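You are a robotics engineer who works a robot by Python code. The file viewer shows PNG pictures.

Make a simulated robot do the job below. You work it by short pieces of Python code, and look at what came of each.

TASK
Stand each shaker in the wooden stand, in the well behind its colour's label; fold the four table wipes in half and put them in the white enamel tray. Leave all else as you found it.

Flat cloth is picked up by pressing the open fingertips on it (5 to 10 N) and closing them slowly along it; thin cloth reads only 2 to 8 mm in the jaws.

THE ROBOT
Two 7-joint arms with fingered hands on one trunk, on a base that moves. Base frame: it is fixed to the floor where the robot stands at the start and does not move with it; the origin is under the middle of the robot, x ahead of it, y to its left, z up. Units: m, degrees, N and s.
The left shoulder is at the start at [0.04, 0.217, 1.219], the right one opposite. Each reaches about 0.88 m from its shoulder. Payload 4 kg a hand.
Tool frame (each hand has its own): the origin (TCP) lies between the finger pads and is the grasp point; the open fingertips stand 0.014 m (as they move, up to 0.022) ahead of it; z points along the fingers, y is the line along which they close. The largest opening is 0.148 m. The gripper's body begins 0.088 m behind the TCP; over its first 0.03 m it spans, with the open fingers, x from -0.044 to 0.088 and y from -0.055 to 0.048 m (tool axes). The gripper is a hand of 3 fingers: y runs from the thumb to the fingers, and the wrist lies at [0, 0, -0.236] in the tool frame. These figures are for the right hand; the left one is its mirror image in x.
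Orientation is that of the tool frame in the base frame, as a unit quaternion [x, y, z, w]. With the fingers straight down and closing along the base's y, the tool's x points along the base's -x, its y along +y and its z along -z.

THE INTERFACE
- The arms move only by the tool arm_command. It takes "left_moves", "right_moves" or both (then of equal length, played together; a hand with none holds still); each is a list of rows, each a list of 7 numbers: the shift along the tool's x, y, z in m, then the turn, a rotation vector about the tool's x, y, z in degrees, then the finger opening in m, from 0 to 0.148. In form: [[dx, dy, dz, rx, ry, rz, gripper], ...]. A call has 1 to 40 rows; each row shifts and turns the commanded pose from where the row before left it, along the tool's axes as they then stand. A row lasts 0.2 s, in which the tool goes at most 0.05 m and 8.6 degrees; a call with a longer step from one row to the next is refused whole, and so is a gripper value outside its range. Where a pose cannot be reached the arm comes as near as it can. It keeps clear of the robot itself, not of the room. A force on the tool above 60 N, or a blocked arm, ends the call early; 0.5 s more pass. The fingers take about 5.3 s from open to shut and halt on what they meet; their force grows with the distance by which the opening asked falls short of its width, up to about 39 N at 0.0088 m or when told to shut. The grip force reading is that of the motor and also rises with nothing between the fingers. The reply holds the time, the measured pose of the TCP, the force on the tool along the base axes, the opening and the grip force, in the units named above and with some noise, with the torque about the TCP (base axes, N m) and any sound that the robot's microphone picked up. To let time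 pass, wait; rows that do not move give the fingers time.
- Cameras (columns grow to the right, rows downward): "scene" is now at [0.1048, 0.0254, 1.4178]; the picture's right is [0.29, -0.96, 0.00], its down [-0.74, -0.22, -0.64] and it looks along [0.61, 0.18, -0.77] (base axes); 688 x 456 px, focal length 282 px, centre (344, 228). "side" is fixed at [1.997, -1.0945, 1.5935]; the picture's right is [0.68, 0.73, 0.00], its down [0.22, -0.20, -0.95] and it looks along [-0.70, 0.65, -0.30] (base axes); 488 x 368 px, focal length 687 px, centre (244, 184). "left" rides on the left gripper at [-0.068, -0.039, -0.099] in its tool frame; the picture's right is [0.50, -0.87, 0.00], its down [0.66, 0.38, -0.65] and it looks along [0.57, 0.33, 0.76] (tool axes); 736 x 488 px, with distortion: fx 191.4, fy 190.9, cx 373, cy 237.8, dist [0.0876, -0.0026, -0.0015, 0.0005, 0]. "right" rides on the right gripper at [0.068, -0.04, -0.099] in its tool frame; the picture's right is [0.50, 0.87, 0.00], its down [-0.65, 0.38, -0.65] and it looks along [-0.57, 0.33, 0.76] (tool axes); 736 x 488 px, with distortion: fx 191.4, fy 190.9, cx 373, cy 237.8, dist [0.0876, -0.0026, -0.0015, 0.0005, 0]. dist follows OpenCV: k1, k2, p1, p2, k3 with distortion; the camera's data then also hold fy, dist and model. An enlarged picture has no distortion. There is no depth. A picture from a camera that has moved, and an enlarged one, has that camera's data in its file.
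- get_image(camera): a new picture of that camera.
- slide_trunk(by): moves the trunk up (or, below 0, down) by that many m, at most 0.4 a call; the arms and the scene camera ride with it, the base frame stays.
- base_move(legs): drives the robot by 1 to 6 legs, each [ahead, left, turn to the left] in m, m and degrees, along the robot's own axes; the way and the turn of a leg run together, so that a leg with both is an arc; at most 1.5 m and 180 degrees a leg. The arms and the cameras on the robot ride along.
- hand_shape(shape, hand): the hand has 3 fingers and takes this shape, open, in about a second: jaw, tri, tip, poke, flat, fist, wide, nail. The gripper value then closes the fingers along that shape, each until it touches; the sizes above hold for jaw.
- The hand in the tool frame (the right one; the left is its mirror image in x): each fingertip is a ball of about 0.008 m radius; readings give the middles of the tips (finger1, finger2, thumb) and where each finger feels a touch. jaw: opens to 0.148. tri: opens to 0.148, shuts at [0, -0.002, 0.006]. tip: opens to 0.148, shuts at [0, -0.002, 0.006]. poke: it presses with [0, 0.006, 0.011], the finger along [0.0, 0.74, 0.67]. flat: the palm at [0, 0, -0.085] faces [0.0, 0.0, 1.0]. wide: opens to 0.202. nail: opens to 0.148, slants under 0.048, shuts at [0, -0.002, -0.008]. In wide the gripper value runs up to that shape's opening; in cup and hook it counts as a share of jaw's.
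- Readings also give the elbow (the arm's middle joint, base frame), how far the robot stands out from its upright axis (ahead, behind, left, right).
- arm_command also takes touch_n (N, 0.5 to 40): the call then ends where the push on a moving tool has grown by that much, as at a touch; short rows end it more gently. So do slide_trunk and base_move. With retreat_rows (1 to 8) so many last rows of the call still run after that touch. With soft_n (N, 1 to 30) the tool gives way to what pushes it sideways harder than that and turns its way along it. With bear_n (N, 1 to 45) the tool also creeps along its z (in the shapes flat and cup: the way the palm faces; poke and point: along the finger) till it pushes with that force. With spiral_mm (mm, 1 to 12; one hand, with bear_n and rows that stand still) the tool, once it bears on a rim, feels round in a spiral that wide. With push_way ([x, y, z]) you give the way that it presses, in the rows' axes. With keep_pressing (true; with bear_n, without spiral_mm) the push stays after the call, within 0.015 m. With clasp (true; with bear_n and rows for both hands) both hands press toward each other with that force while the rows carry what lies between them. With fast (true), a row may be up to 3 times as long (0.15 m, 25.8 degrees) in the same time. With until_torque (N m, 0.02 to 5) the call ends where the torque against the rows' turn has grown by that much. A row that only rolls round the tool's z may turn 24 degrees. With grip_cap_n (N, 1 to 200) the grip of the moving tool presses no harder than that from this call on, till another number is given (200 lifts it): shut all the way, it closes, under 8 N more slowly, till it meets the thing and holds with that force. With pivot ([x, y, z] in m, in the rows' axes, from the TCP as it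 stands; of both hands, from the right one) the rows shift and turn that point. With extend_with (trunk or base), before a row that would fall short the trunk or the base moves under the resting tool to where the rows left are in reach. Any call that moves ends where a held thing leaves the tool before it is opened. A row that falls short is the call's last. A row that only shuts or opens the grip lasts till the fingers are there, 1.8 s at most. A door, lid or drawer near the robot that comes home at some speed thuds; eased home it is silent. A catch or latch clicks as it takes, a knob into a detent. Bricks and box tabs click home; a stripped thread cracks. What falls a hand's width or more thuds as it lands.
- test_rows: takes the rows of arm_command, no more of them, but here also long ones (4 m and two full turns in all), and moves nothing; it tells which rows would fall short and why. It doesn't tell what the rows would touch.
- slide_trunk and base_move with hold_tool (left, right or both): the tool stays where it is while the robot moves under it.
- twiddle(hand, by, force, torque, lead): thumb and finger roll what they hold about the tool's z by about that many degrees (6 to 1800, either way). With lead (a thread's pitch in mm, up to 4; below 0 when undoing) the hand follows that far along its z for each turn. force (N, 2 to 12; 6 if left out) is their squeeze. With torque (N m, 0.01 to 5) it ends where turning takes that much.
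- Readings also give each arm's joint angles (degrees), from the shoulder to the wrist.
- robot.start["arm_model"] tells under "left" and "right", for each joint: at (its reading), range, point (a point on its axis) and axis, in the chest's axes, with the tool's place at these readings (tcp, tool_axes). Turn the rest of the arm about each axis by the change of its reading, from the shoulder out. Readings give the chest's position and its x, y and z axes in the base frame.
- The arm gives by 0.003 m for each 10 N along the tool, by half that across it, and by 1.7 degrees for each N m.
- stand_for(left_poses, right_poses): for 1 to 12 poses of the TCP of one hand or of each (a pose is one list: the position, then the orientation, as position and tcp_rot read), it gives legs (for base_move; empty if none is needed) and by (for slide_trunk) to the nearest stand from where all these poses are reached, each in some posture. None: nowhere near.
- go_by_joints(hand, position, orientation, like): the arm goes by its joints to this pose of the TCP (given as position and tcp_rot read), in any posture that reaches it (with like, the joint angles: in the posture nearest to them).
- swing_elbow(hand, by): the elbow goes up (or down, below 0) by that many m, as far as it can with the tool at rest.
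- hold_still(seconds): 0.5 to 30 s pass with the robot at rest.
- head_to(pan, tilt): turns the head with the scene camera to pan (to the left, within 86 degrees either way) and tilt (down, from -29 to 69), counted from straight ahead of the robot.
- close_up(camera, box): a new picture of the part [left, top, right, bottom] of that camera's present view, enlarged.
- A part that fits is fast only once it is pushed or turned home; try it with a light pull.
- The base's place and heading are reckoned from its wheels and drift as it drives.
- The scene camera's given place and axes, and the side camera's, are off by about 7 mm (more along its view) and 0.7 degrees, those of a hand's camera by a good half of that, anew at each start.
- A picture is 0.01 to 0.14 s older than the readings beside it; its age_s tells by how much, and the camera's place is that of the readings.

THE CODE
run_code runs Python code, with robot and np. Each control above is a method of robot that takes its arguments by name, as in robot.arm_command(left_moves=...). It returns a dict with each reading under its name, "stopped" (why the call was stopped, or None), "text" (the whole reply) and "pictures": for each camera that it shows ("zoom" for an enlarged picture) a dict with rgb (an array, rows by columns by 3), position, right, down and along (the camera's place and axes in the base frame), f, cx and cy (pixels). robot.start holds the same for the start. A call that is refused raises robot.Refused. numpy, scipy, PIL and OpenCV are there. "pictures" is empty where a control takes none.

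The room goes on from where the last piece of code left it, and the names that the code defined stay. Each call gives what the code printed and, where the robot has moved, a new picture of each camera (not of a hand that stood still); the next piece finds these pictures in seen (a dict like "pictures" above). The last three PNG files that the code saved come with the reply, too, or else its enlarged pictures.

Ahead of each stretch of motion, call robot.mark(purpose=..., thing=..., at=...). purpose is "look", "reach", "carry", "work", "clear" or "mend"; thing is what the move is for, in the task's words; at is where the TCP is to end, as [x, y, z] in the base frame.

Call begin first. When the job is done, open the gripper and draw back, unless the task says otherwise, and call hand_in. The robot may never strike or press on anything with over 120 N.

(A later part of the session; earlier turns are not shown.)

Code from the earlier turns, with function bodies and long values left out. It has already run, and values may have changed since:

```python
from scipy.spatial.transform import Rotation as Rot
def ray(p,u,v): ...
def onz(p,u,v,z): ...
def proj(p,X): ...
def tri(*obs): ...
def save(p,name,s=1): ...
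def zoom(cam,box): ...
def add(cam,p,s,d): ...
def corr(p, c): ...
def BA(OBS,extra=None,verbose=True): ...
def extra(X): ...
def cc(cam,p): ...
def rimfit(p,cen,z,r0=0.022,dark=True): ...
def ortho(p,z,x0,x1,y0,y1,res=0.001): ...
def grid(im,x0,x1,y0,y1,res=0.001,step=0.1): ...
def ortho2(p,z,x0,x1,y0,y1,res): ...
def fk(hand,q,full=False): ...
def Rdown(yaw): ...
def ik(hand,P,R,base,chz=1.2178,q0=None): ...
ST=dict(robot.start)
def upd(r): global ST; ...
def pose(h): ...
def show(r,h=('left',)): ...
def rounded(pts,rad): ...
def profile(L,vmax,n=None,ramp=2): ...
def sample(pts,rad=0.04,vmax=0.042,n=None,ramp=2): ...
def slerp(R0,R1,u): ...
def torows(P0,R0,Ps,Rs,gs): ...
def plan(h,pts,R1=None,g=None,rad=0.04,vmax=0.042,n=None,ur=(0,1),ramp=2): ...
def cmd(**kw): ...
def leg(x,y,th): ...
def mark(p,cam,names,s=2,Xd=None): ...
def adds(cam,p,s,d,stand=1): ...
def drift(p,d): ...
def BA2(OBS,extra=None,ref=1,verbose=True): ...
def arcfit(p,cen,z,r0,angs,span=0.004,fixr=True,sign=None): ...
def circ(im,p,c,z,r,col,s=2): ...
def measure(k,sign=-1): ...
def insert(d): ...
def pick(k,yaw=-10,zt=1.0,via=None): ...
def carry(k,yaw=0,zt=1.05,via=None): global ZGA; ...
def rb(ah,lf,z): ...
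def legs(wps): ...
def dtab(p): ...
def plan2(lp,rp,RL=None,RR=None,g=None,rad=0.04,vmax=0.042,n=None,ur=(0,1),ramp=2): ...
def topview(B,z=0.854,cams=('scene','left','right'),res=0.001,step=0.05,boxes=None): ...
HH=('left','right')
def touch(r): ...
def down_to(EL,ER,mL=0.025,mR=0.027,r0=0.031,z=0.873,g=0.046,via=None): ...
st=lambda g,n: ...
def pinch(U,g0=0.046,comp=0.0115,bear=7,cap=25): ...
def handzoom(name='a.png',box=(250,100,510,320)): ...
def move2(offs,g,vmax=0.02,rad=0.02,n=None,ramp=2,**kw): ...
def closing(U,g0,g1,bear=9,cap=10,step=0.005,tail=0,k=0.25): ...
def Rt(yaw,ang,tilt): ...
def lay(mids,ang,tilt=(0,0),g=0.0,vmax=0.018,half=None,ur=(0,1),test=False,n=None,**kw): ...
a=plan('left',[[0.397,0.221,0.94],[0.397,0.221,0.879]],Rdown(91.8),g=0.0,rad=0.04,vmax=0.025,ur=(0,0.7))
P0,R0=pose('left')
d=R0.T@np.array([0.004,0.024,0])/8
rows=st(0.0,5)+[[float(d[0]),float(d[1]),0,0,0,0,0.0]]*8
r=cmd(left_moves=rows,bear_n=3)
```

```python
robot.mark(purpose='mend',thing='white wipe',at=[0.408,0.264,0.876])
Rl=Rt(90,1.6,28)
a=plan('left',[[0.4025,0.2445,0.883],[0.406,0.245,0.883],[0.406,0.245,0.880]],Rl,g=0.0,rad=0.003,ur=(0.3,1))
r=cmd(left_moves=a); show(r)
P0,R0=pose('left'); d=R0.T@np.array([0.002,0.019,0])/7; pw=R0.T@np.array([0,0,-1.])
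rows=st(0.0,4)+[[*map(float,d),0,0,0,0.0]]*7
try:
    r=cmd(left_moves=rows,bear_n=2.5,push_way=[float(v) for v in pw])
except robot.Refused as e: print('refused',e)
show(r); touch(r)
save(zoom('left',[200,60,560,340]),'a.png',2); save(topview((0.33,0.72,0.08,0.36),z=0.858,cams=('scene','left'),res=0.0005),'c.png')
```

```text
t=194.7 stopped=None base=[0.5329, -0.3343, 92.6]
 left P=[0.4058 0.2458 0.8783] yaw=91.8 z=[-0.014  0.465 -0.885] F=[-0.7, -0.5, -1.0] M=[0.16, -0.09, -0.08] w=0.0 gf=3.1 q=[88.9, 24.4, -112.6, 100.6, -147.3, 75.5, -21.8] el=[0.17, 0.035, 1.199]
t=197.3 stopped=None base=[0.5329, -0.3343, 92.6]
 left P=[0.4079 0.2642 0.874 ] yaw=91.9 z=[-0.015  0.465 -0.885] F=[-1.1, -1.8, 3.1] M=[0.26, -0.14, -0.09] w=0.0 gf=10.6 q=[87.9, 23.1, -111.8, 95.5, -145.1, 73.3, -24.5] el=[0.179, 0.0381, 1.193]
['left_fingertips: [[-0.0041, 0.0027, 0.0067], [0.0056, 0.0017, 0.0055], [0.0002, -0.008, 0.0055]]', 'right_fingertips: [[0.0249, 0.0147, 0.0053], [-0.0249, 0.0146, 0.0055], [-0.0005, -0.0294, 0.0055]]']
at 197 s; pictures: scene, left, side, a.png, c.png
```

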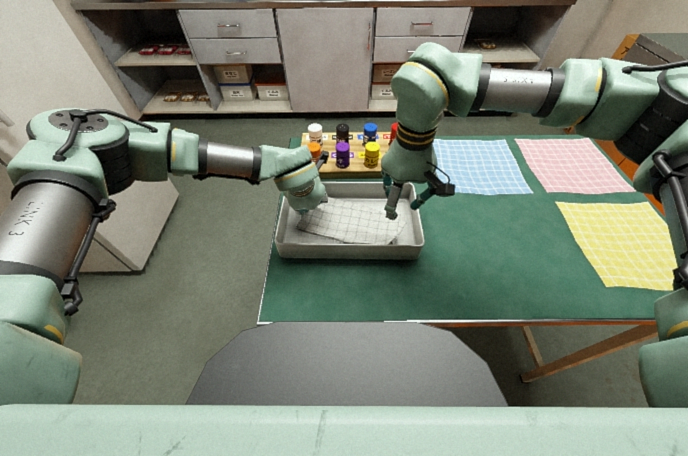

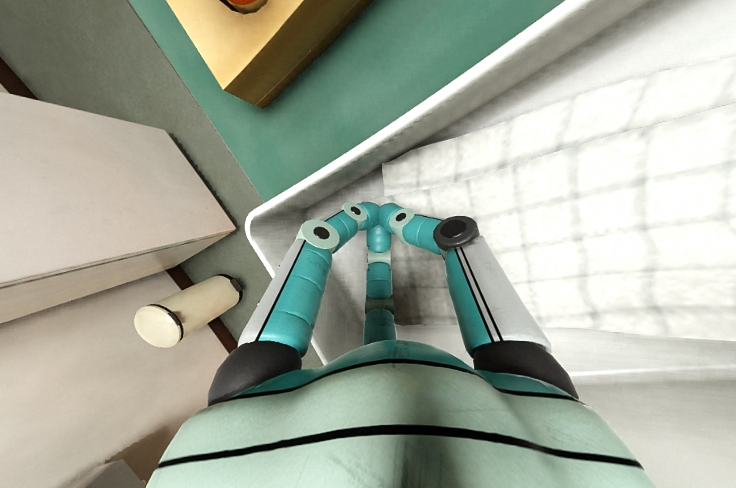

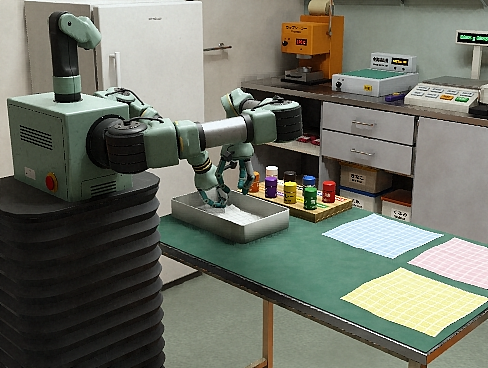

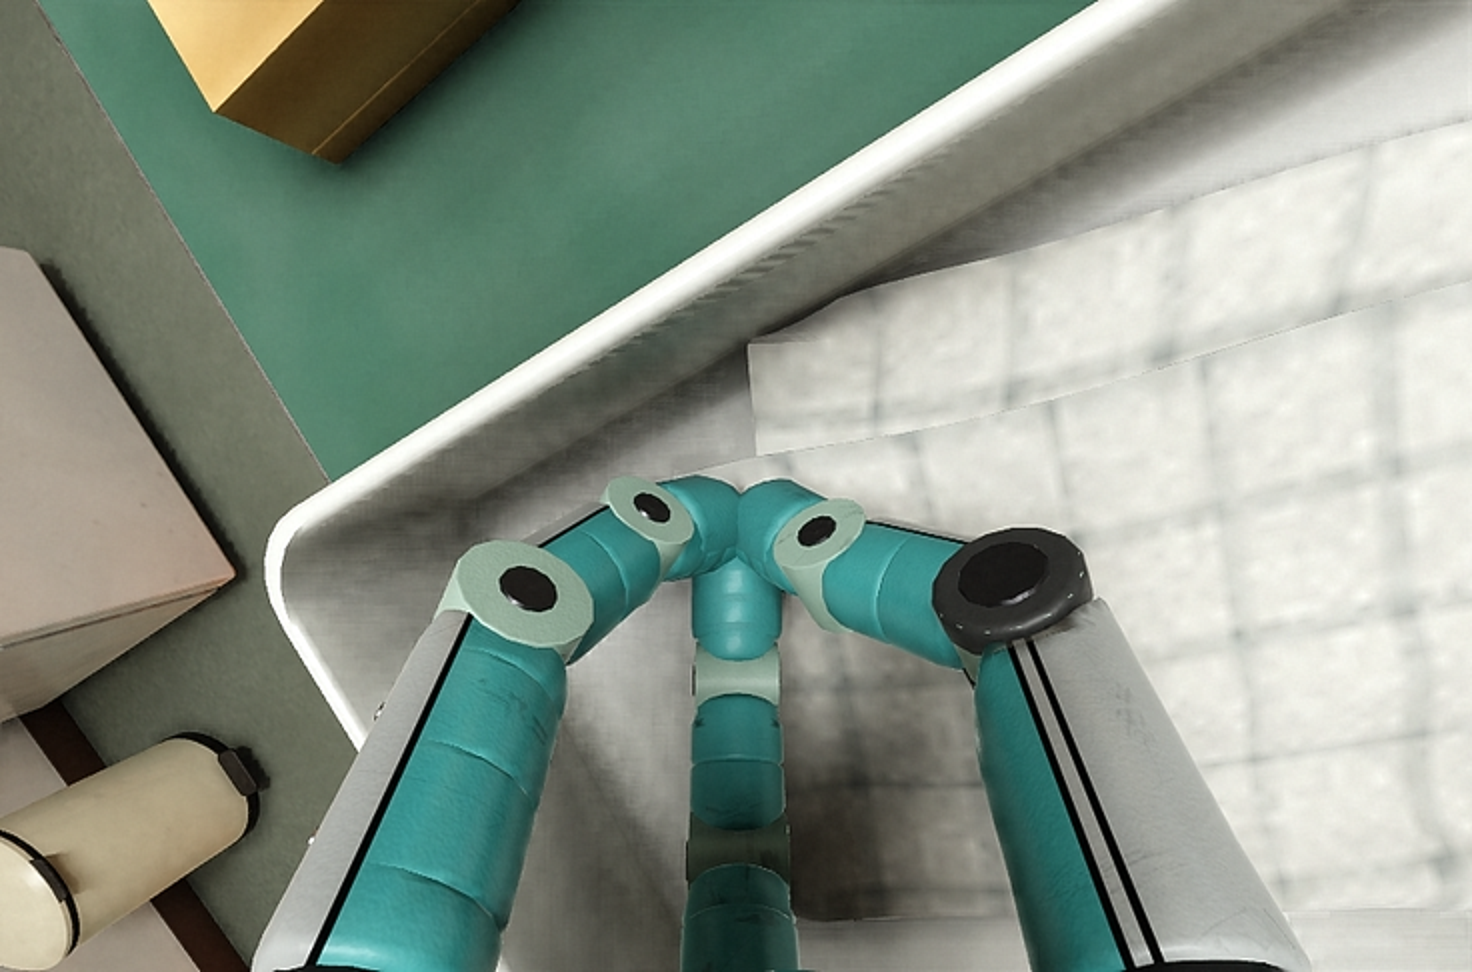

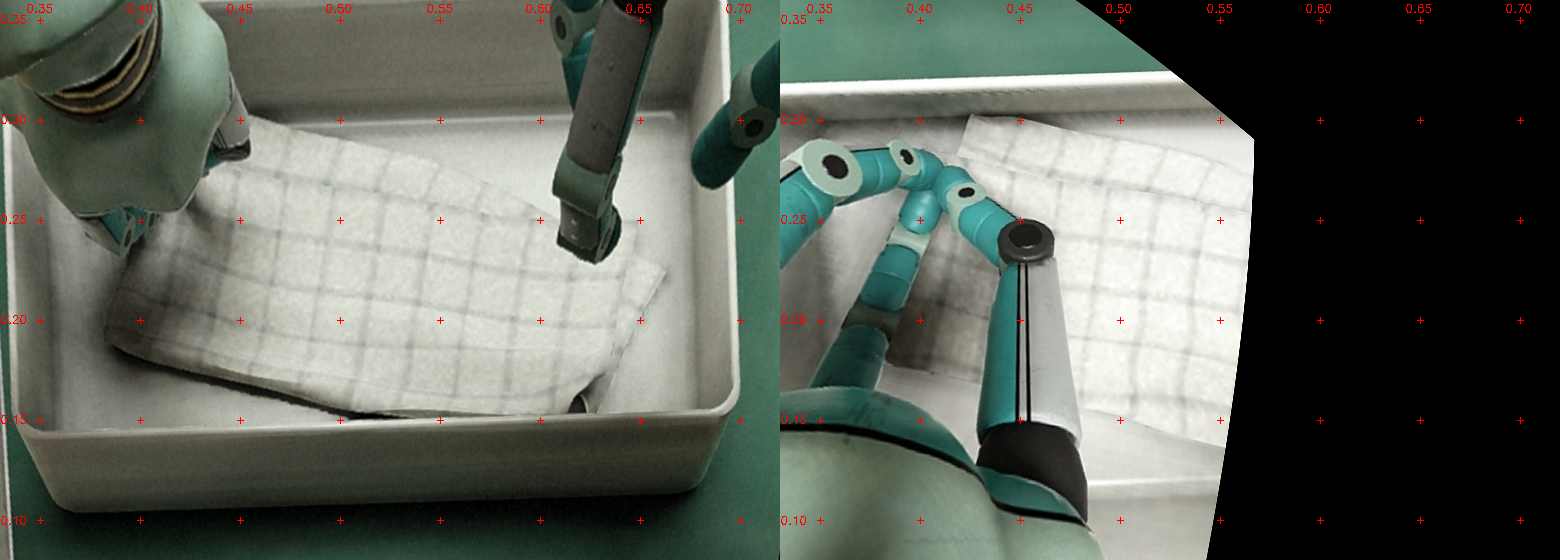

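```python
robot.mark(purpose='clear',thing='white wipe',at=[0.39,0.15,0.97])
hd=ST['robot x, y, heading'][2]
PLc,_=pose('left'); PL=rb(0.49,0.1215,0.97); PR=rb(0.49,-0.1215,0.97)
a=plan('left',[PLc+[0,-0.012,0.07],PL],Rdown(hd+60),g=lambda t:0.0 if t<0.12 else 0.07,rad=0.04,ur=(0.3,1),n=15)
b=plan('right',[PR],Rdown(hd),g=0.07,n=len(a))
r=cmd(left_moves=a,right_moves=b); show(r,HH)
save(topview((0.33,0.72,0.08,0.36),z=0.858,cams=('scene','right'),res=0.0005),'c.png')
robot.mark(purpose='reach',thing='yellow wipe',at=[1.07,0.185,0.868])
r=upd(robot.base_move(legs=[leg(1.212,-0.30,92.2)])); show(r,HH)
save(topview((1.0,1.4,-0.02,0.38),res=0.0008),'a.png')
```

```text
t=200.6 stopped=None base=[0.5329, -0.3343, 92.6]
 left P=[0.3886 0.1498 0.9673] yaw=152.3 z=[-0.001  0.002 -1.   ] F=[-0.1, 0.9, 0.1] M=[-0.14, 0.01, 0.0] w=0.0698 gf=0.1 q=[93.3, 30.0, -96.7, 102.9, -120.3, 101.7, 10.8] el=[0.14, 0.02, 1.232]
 right P=[0.6317 0.1608 0.9703] yaw=92.3 z=[ 0.003  0.    -1.   ] F=[1.2, 0.9, -0.1] M=[-0.15, 0.2, 0.01] w=0.0694 gf=0.1 q=[92.9, 30.9, -95.6, 103.3, -121.0, 103.1, 130.5] el=[0.891, 0.054, 1.231]
t=204.7 stopped=None base=[1.2032, -0.2957, 92.4]
 left P=[1.0605 0.1862 0.9674] yaw=152.3 z=[-0.001  0.002 -1.   ] F=[-0.2, 0.2, -0.7] M=[-0.02, 0.0, 0.0] w=0.0698 gf=0.0 q=[93.3, 30.0, -96.8, 102.9, -120.3, 101.7, 10.8] el=[0.813, 0.0569, 1.233]
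 right P=[1.3035 0.1978 0.9704] yaw=92.3 z=[-0.003 -0.    -1.   ] F=[1.2, 0.4, -0.3] M=[-0.04, 0.2, 0.0] w=0.0694 gf=0.1 q=[92.8, 31.1, -95.5, 103.2, -120.9, 102.9, 130.3] el=[1.565, 0.09, 1.23]
at 205 s; pictures: scene, right, left, side, c.png, a.png
```

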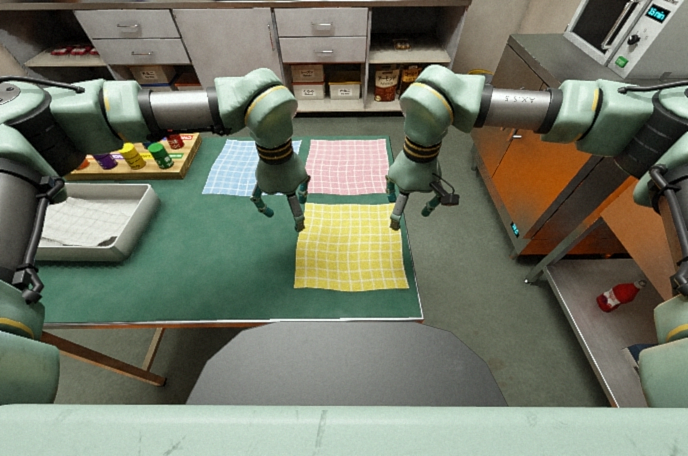

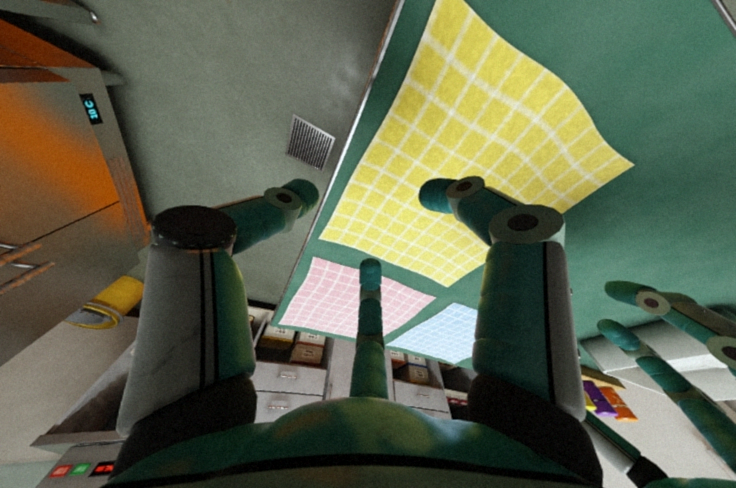

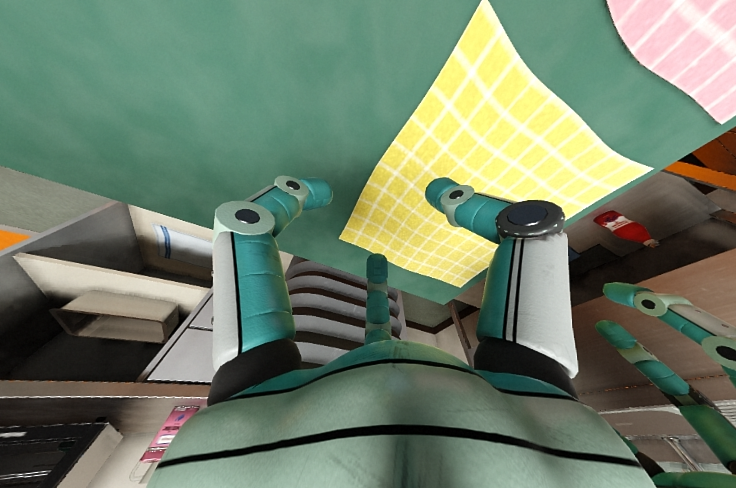

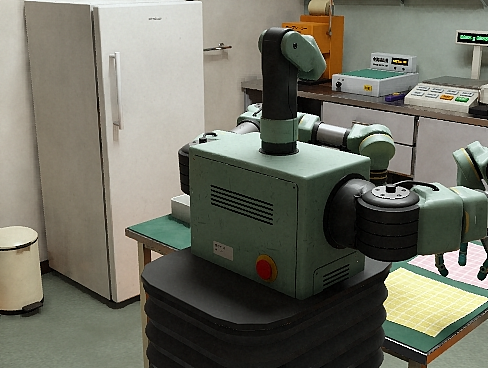

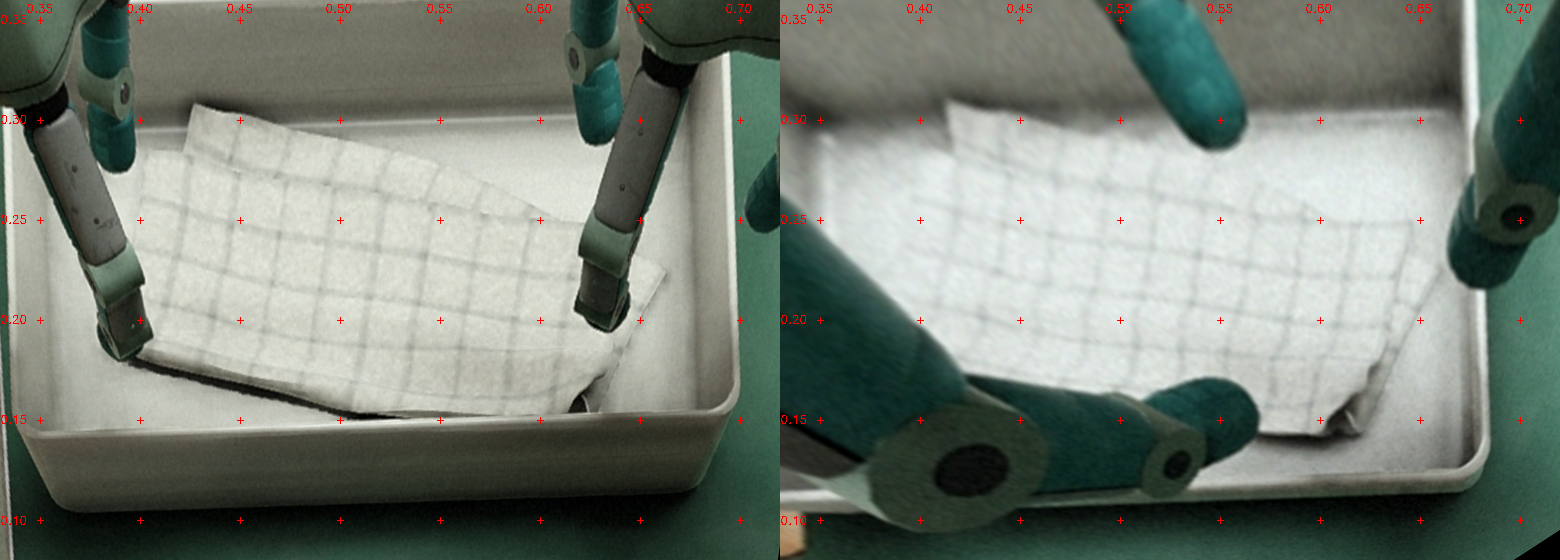

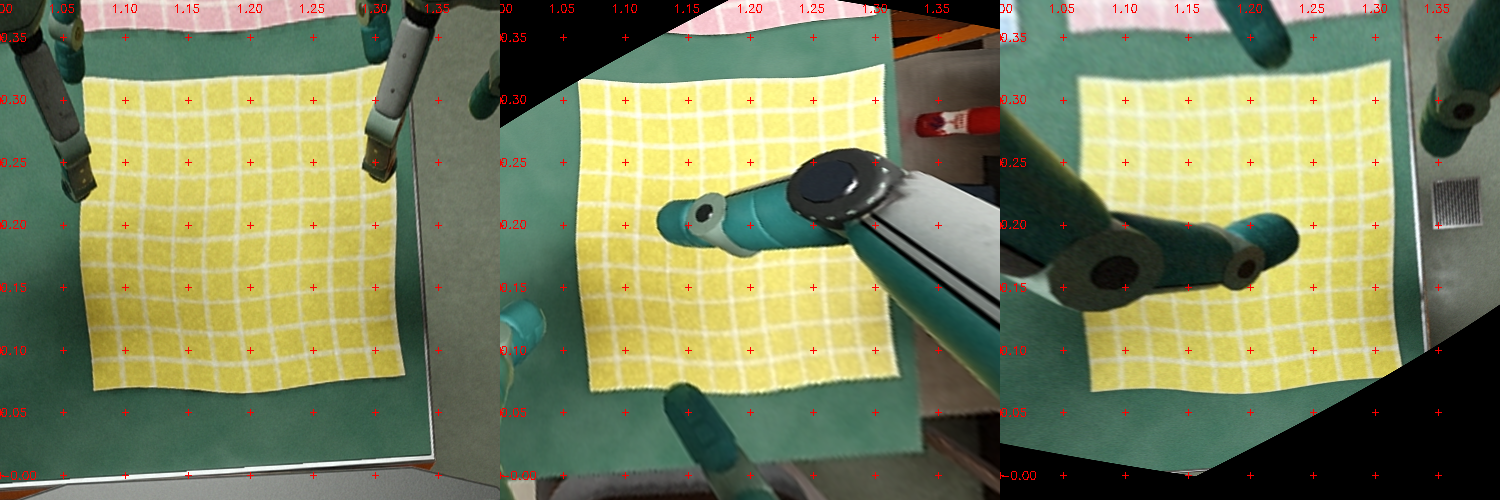

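```python
def Rl(yaw,ang,lean):
    v=np.array([-np.sin(np.radians(ang)),np.cos(np.radians(ang)),0])
    return Rot.from_rotvec(v*np.radians(lean)).as_matrix()@Rdown(ang+yaw)
def press_at(EL,ER,m=0.025,g=0.07,z=0.873,pre=None,bear=8,lean=1.5):
    r0=g/2+0.008; EL=np.array(EL);ER=np.array(ER); u=(ER-EL)/np.linalg.norm(ER-EL); ang=np.degrees(np.arctan2(u[1],u[0]))
    PL=EL+u*(m-r0/2); PR=ER-u*(m-r0/2)
    lp=[[*PL,z+0.025],[*PL,z]]; rp=[[*PR,z+0.025],[*PR,z]]
    if pre is not None: lp=[pose('left')[0]+pre]+lp; rp=[pose('right')[0]+pre]+rp
    a,b=plan2(lp,rp,Rl(150,ang,lean),Rl(90,ang,-lean),g=g,rad=0.025,vmax=0.03,ur=(0,0.7))
    t=robot.test_rows(left_moves=a,right_moves=b)['text']
    if not t.startswith('every'): print(t); return None
    r=cmd(left_moves=a,right_moves=b); show(r,HH)
    r=cmd(left_moves=st(g,4),right_moves=st(g,4),bear_n=bear); show(r,HH); touch(r)
    return u
def pinch(U,g0=0.07,bear=8,cap=11,k=0.18,feed=0.0005):
    gs=list(np.arange(g0-0.005,0.003,-0.005))+[0.0]; n=len(gs); out={}
    for h,s in (('left',1),('right',-1)):
        P0,R0=pose(h); d=R0.T@np.r_[U*s*g0*k/n,0]
        out[h+'_moves']=[[float(d[0]),float(d[1]),feed if i<7 else 0,0,0,0,float(g)] for i,g in enumerate(gs)]+st(0.0,1)
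    r=cmd(bear_n=bear,grip_cap_n=cap,**out); show(r,HH); touch(r); return r
print(Rl(150,2.5,1.5)[:,2])
U=press_at((1.062,0.192),(1.315,0.203))
if U is not None:
    robot.mark(purpose='work',thing='yellow wipe',at=[1.078,0.192,0.866])
    r=pinch(U)
    handzoom(); save(topview((1.0,1.4,0.02,0.38),res=0.0008),'b.png'); save(zoom('scene',[260,180,440,300]),'c.png',2)
```

```text
[-0.0262 -0.0011 -0.9997]
t=207.0 stopped=None base=[1.2034, -0.2957, 92.4]
 left P=[1.0666 0.1927 0.8728] yaw=152.3 z=[-0.026 -0.004 -1.   ] F=[0.4, 0.0, -0.4] M=[0.0, 0.08, 0.01] w=0.0698 gf=0.1 q=[83.8, 26.9, -100.5, 97.3, -126.3, 94.5, 13.0] el=[0.831, 0.063, 1.175]
 right P=[1.3132 0.2029 0.8725] yaw=92.3 z=[ 0.023 -0.002 -1.   ] F=[0.6, 0.4, 0.0] M=[-0.06, 0.11, 0.0] w=0.0694 gf=0.0 q=[82.8, 29.9, -99.0, 98.7, -127.6, 95.6, 131.8] el=[1.559, 0.09, 1.171]
t=208.2 stopped=None base=[1.2034, -0.2957, 92.4]
 left P=[1.0668 0.1932 0.8683] yaw=152.3 z=[-0.017 -0.004 -1.   ] F=[-1.1, -0.4, 9.3] M=[-0.16, -0.34, 0.02] w=0.0702 gf=0.0 q=[83.1, 26.9, -100.4, 96.4, -126.2, 93.7, 12.5] el=[0.831, 0.063, 1.171]
 right P=[1.3124 0.203  0.868 ] yaw=92.3 z=[ 0.02  0.   -1.  ] F=[1.3, 0.1, 8.9] M=[-0.17, 0.29, 0.01] w=0.0698 gf=0.1 q=[82.1, 29.7, -99.0, 98.1, -128.0, 94.9, 131.8] el=[1.557, 0.09, 1.167]
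['left_fingertips: [[-0.0364, 0.0209, 0.0051], [0.0367, 0.0223, 0.0058], [-0.0005, -0.0434, 0.0066]]', 'right_fingertips: [[0.0371, 0.0216, 0.0046], [-0.037, 0.0215, 0.0051], [0.0, -0.0435, 0.0061]]']
t=214.6 stopped=None base=[1.2034, -0.2957, 92.4]
 left P=[1.0781 0.1964 0.8653] yaw=152.5 z=[-0.025  0.006 -1.   ] F=[-4.7, 4.8, 7.5] M=[-0.09, -0.11, 0.06] w=0.0164 gf=10.9 q=[82.9, 25.0, -100.5, 95.6, -127.1, 93.7, 13.9] el=[0.842, 0.067, 1.169]
 right P=[1.3025 0.2028 0.8648] yaw=92.2 z=[ 0.031  0.001 -1.   ] F=[5.3, 1.0, 8.6] M=[-0.16, 0.1, -0.01] w=0.014 gf=11.3 q=[81.9, 27.9, -99.2, 97.4, -128.6, 95.5, 132.8] el=[1.547, 0.094, 1.165]
['left_fingertips: [[-0.0081, 0.0033, 0.0029], [0.0067, 0.0042, 0.0018], [-0.0008, -0.0111, 0.0028]]', 'right_fingertips: [[0.0068, 0.004, 0.0017], [-0.0095, 0.0048, 0.0035], [-0.0004, -0.0086, 0.0034]]', 'right_touch: [-, -, [-0.0001, -0.0089, 0.0118]]']
at 215 s; pictures: scene, right, left, side, a.png, b.png, c.png
```

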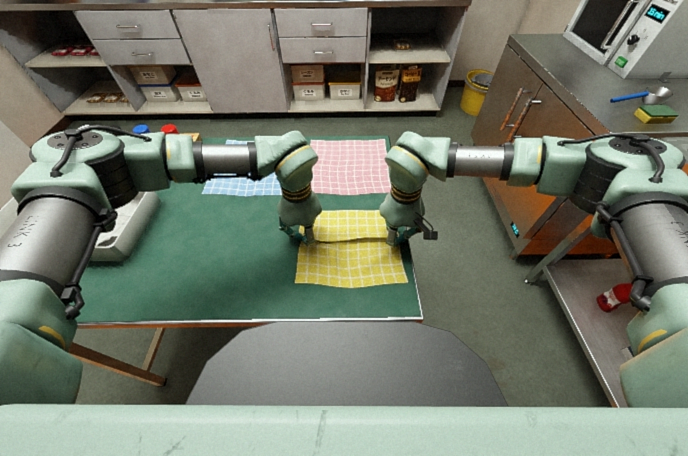

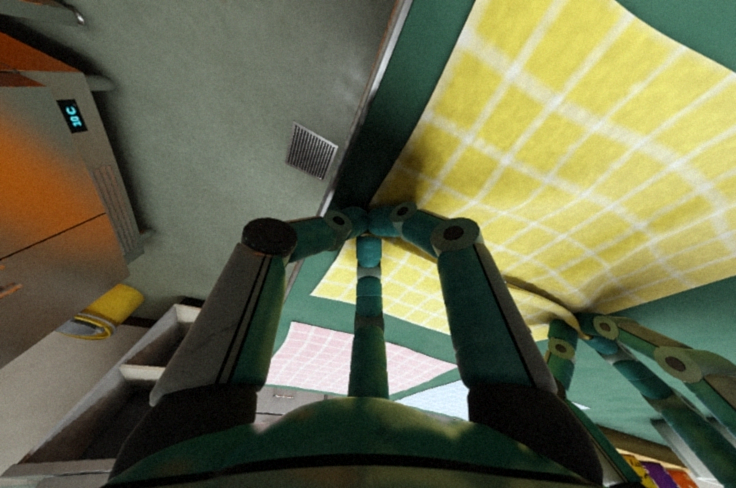

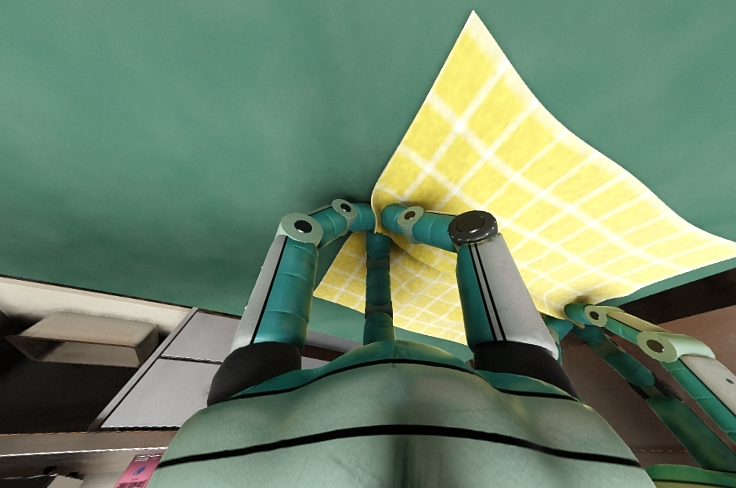

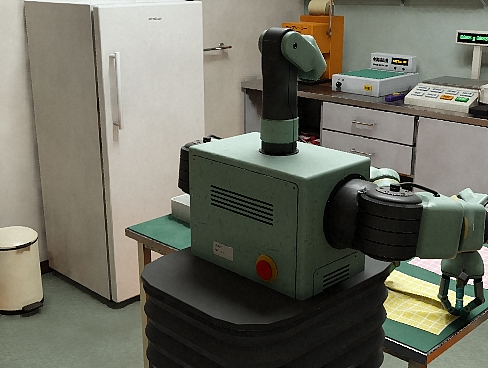

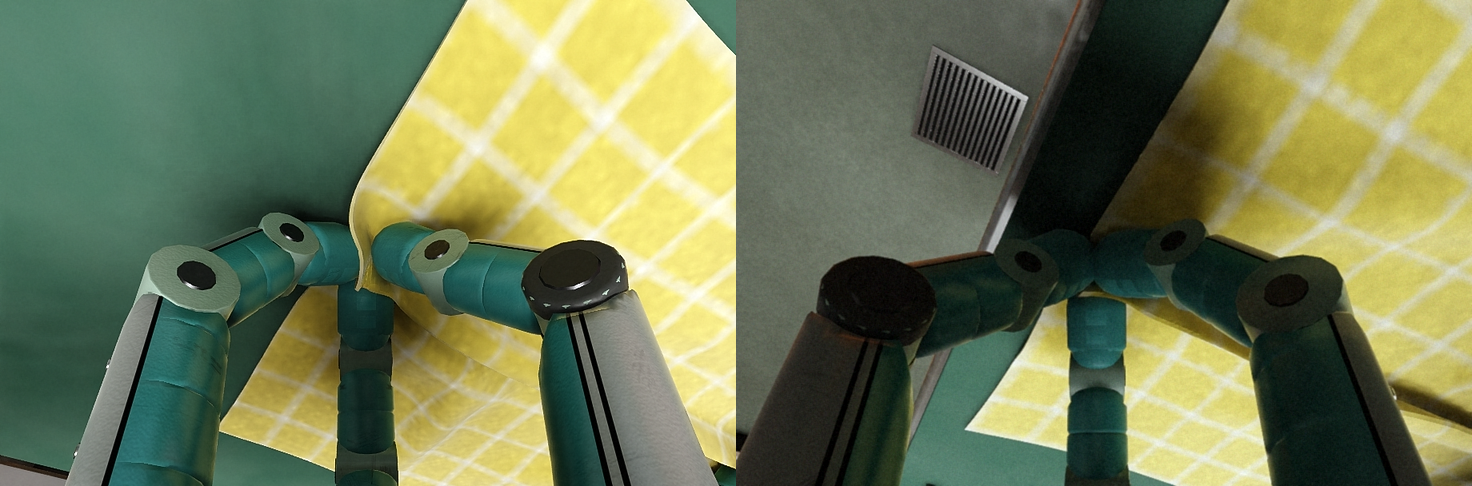

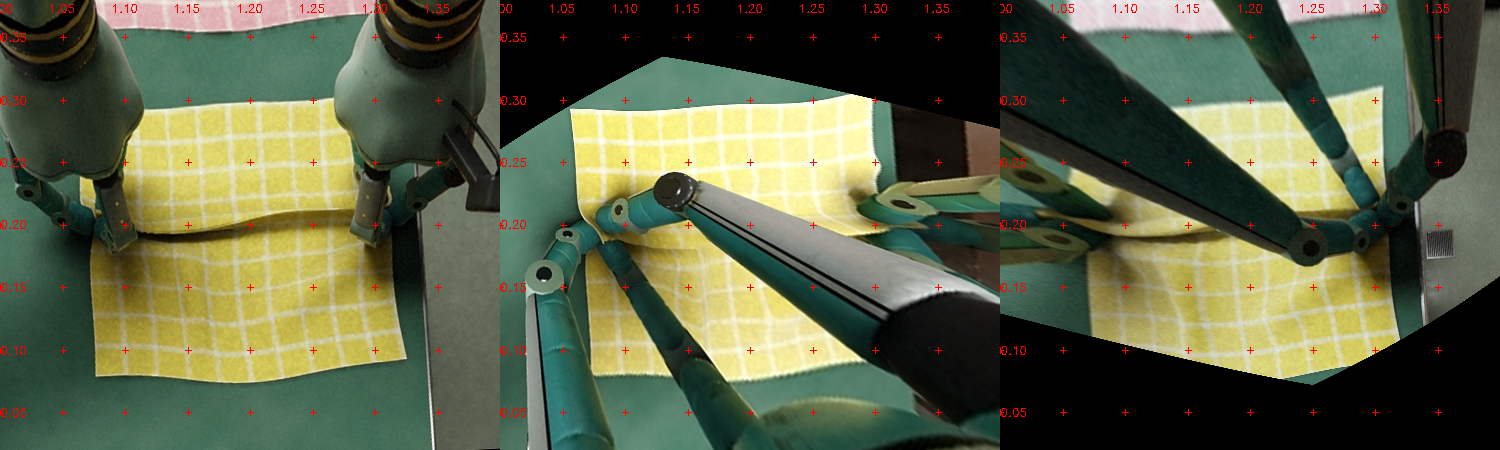

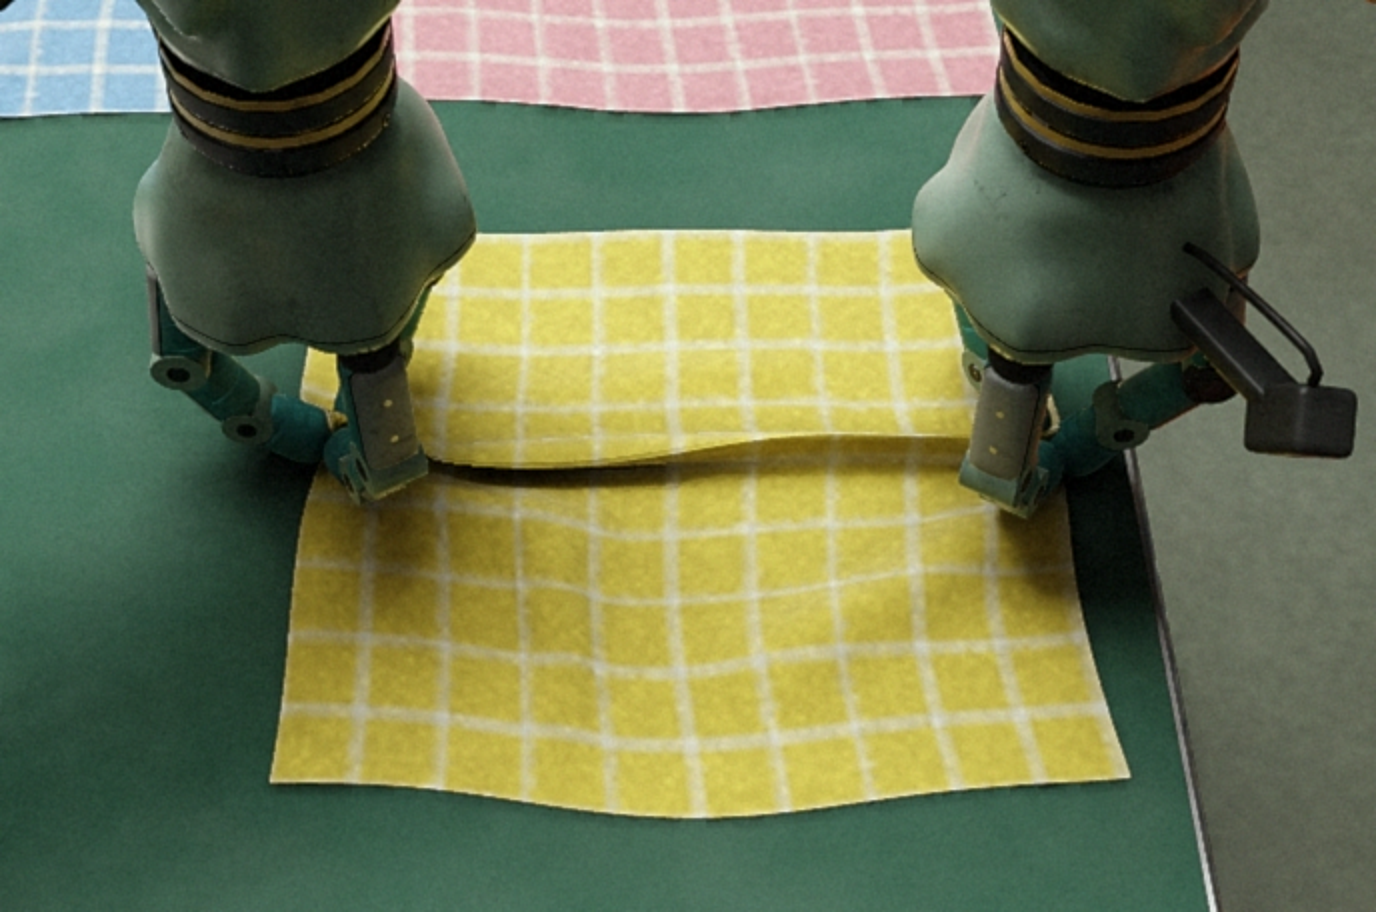

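```python
robot.mark(purpose='work',thing='yellow wipe',at=[1.075,0.192,1.04])
r=move2([[0,0,0.04]],0.0,vmax=0.008,ramp=3)
handzoom(box=(200,60,560,340)); save(zoom('side',[385,240,488,335]),'b.png',2); save(zoom('scene',[260,180,440,300]),'c.png',2)
```

```text
t=217.0 stopped=None base=[1.2034, -0.2957, 92.4]
 left P=[1.0797 0.1943 0.9005] yaw=152.3 z=[-0.024 -0.004 -1.   ] F=[0.0, 0.6, -0.5] M=[-0.1, 0.0, 0.0] w=0.0144 gf=10.7 q=[86.7, 25.4, -99.6, 97.7, -124.5, 97.0, 13.1] el=[0.839, 0.069, 1.192]
 right P=[1.3011 0.2022 0.902 ] yaw=92.3 z=[ 0.027 -0.001 -1.   ] F=[0.9, 0.4, -0.5] M=[-0.06, 0.15, 0.0] w=0.0097 gf=11.8 q=[85.8, 28.6, -98.0, 99.8, -126.4, 98.8, 132.1] el=[1.551, 0.095, 1.188]
['left_fingertips: [[-0.0067, 0.0044, 0.0039], [0.0072, 0.0047, 0.0028], [-0.0008, -0.0111, 0.0028]]', 'right_fingertips: [[0.0069, 0.0025, 0.0025], [-0.0095, 0.0049, 0.0039], [0.0003, -0.0076, 0.0038]]']
at 217 s; pictures: scene, right, left, side, a.png, b.png, c.png
```

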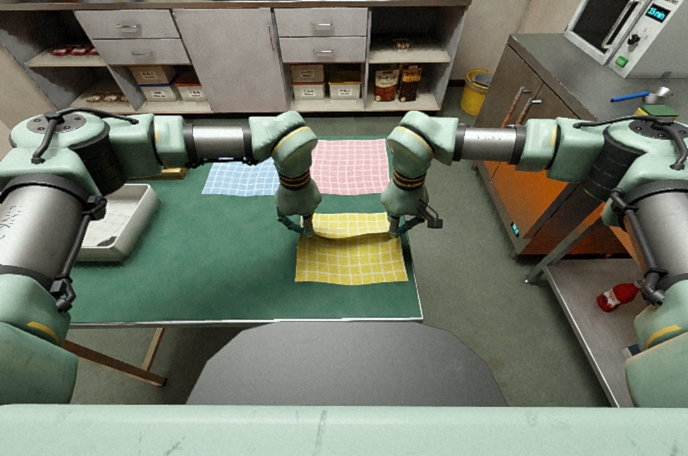

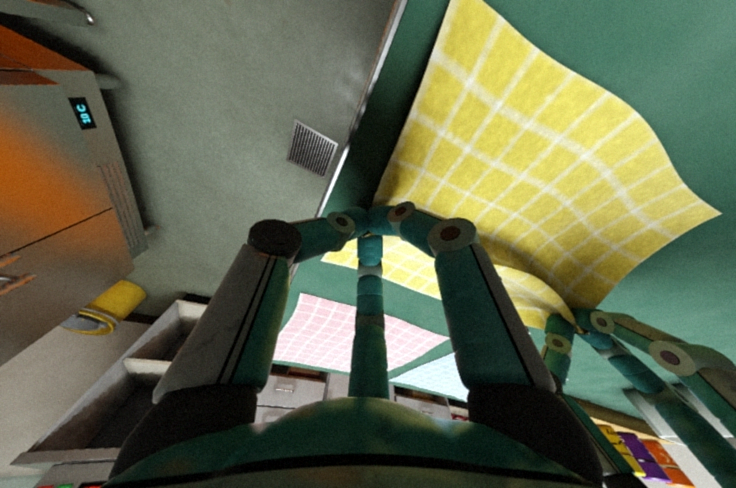

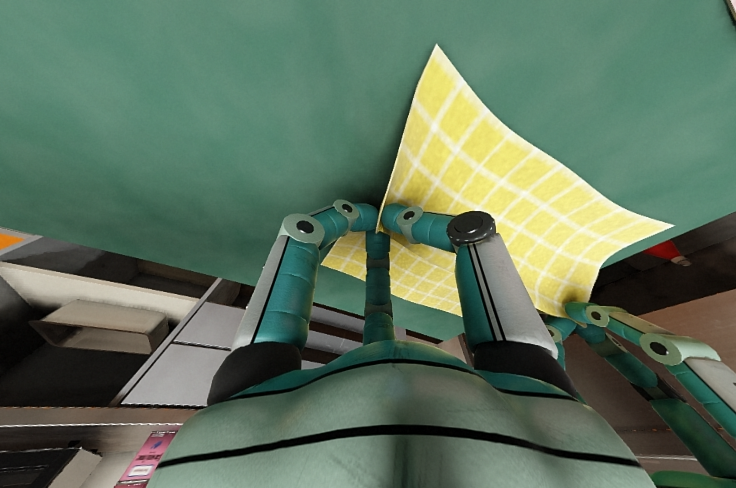

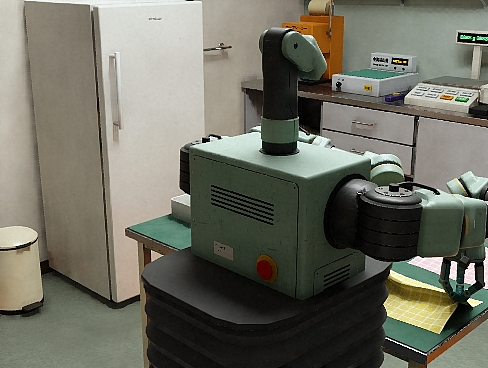

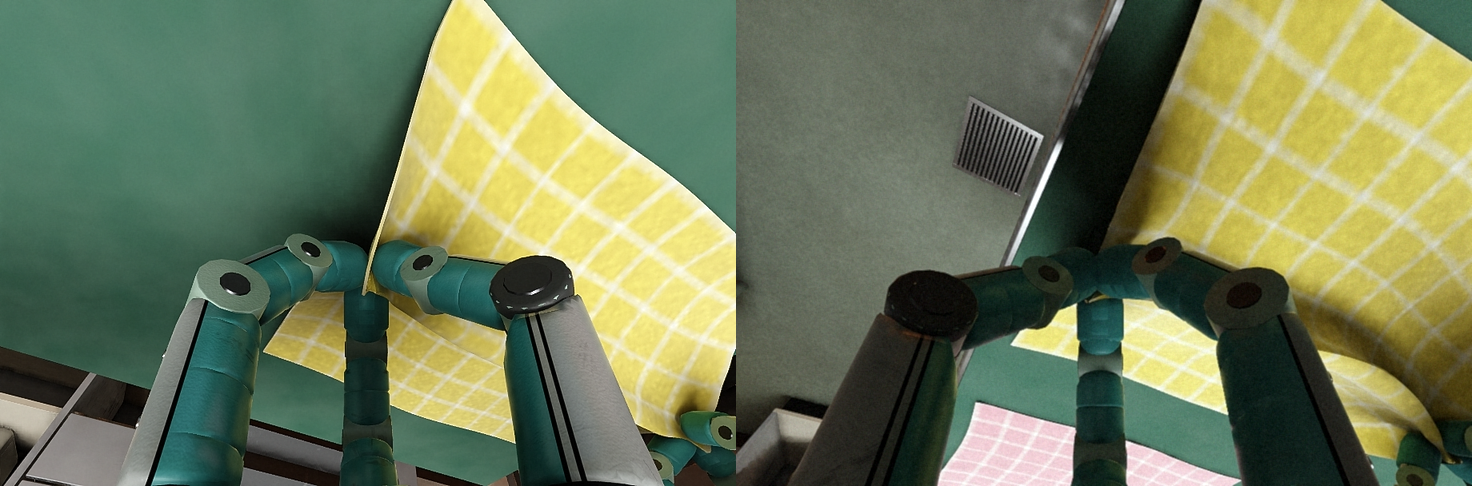

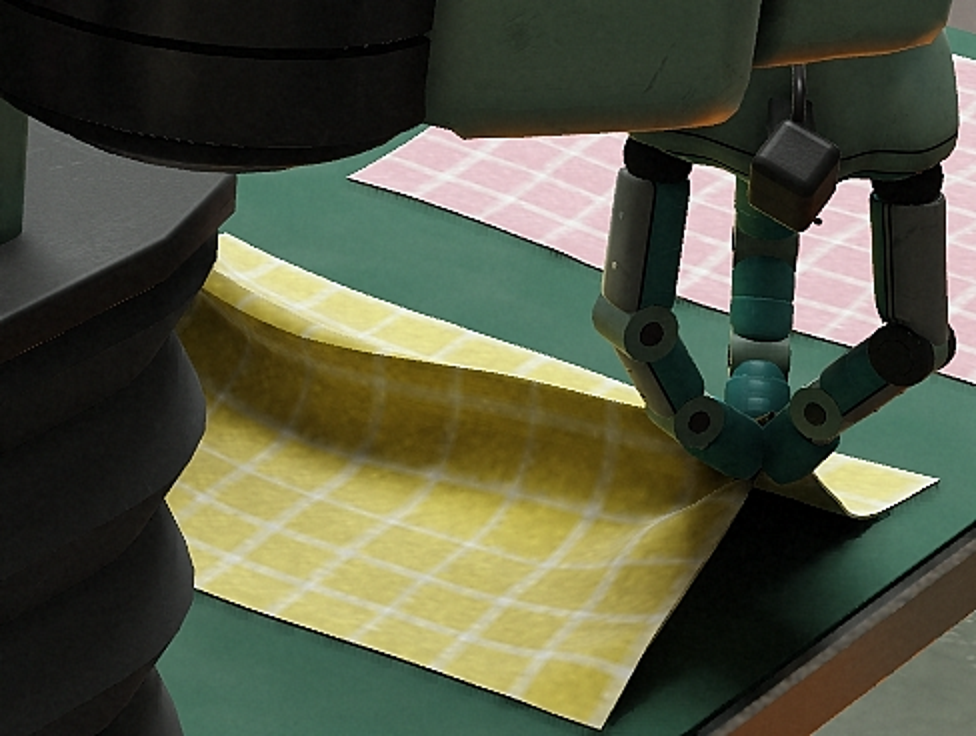

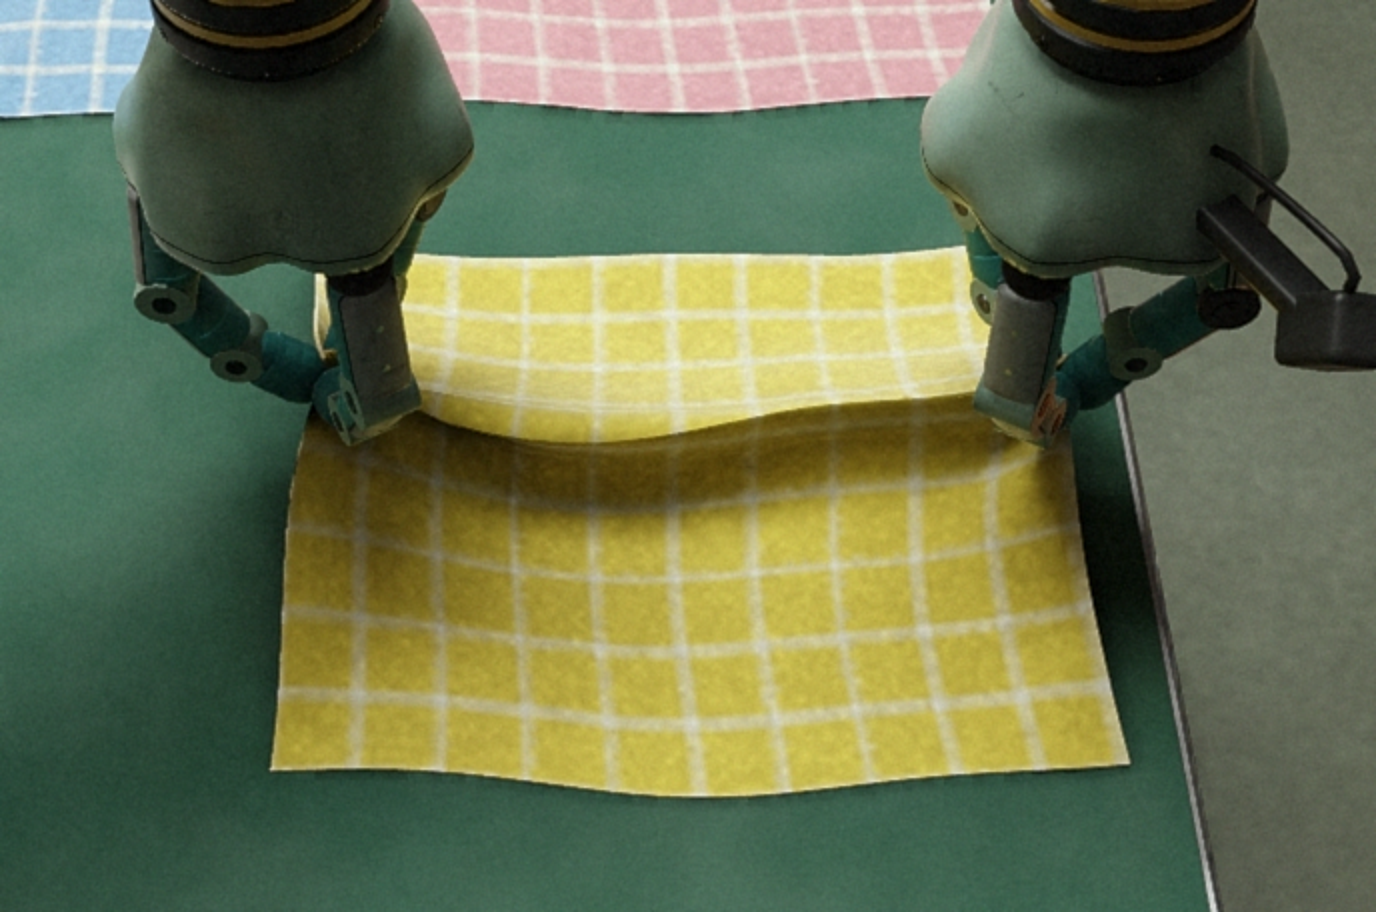

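```python
def mid(): return (pose('left')[0]+pose('right')[0])/2
M=mid(); T=rb(0.60,0,1.055); T[0]=M[0]-0.004
r=lay([M+[0,0,0.095],T],2.2,tilt=(18,33),vmax=0.022,half=0.1115,ur=(0.2,1))
if r and not r['stopped']:
    robot.mark(purpose='carry',thing='yellow wipe',at=[0.40,0.17,0.905])
    dx=mid()[0]-ST['robot x, y, heading'][0]
    r=upd(robot.base_move(legs=[leg(0.511-dx-0.006,-0.330,92.3)])); show(r,HH)
    save(topview((0.3,0.75,0.05,0.45),z=0.912,cams=('scene','left','right'),res=0.0009),'a.png')
    save(zoom('side',[170,120,330,250]),'b.png',2); save(zoom('scene',[255,110,435,260]),'c.png',2)
```

```text
t=219.8 stopped=None base=[1.2034, -0.2957, 92.4]
 left P=[1.0749 0.2988 1.0558] yaw=153.8 z=[-0.014  0.31  -0.95 ] F=[-0.1, -0.7, -1.6] M=[0.2, -0.04, -0.03] w=0.0144 gf=11.1 q=[101.7, 24.6, -96.0, 90.7, -125.9, 97.5, 7.1] el=[0.845, 0.065, 1.284]
 right P=[1.2977 0.3077 1.0552] yaw=92.6 z=[-0.018  0.546 -0.838] F=[-0.7, 2.4, 0.3] M=[-0.37, -0.08, -0.05] w=0.0094 gf=10.8 q=[98.6, 31.5, -94.6, 107.2, -145.2, 96.5, 139.9] el=[1.568, 0.086, 1.263]
['left_fingertips: [[-0.0067, 0.0044, 0.0039], [0.0072, 0.0047, 0.0028], [-0.0008, -0.0111, 0.0028]]', 'right_fingertips: [[0.0069, 0.0025, 0.0025], [-0.0094, 0.0057, 0.0037], [-0.0005, -0.0061, 0.0037]]']
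t=224.5 stopped=None base=[0.5236, -0.3309, 93.0]
 left P=[0.3896 0.263  1.0555] yaw=154.3 z=[-0.015  0.312 -0.95 ] F=[-1.6, -0.1, -0.7] M=[0.06, -0.25, -0.1] w=0.0144 gf=11.3 q=[101.7, 24.6, -96.0, 90.8, -126.0, 97.5, 7.1] el=[0.162, 0.028, 1.284]
 right P=[0.6124 0.2734 1.0556] yaw=92.8 z=[-0.027  0.545 -0.838] F=[-0.1, 2.3, 0.6] M=[-0.38, 0.03, 0.01] w=0.0094 gf=11.2 q=[98.5, 31.6, -94.4, 107.3, -145.0, 96.3, 139.9] el=[0.886, 0.053, 1.263]
at 225 s; pictures: scene, right, left, side, a.png, b.png, c.png
```

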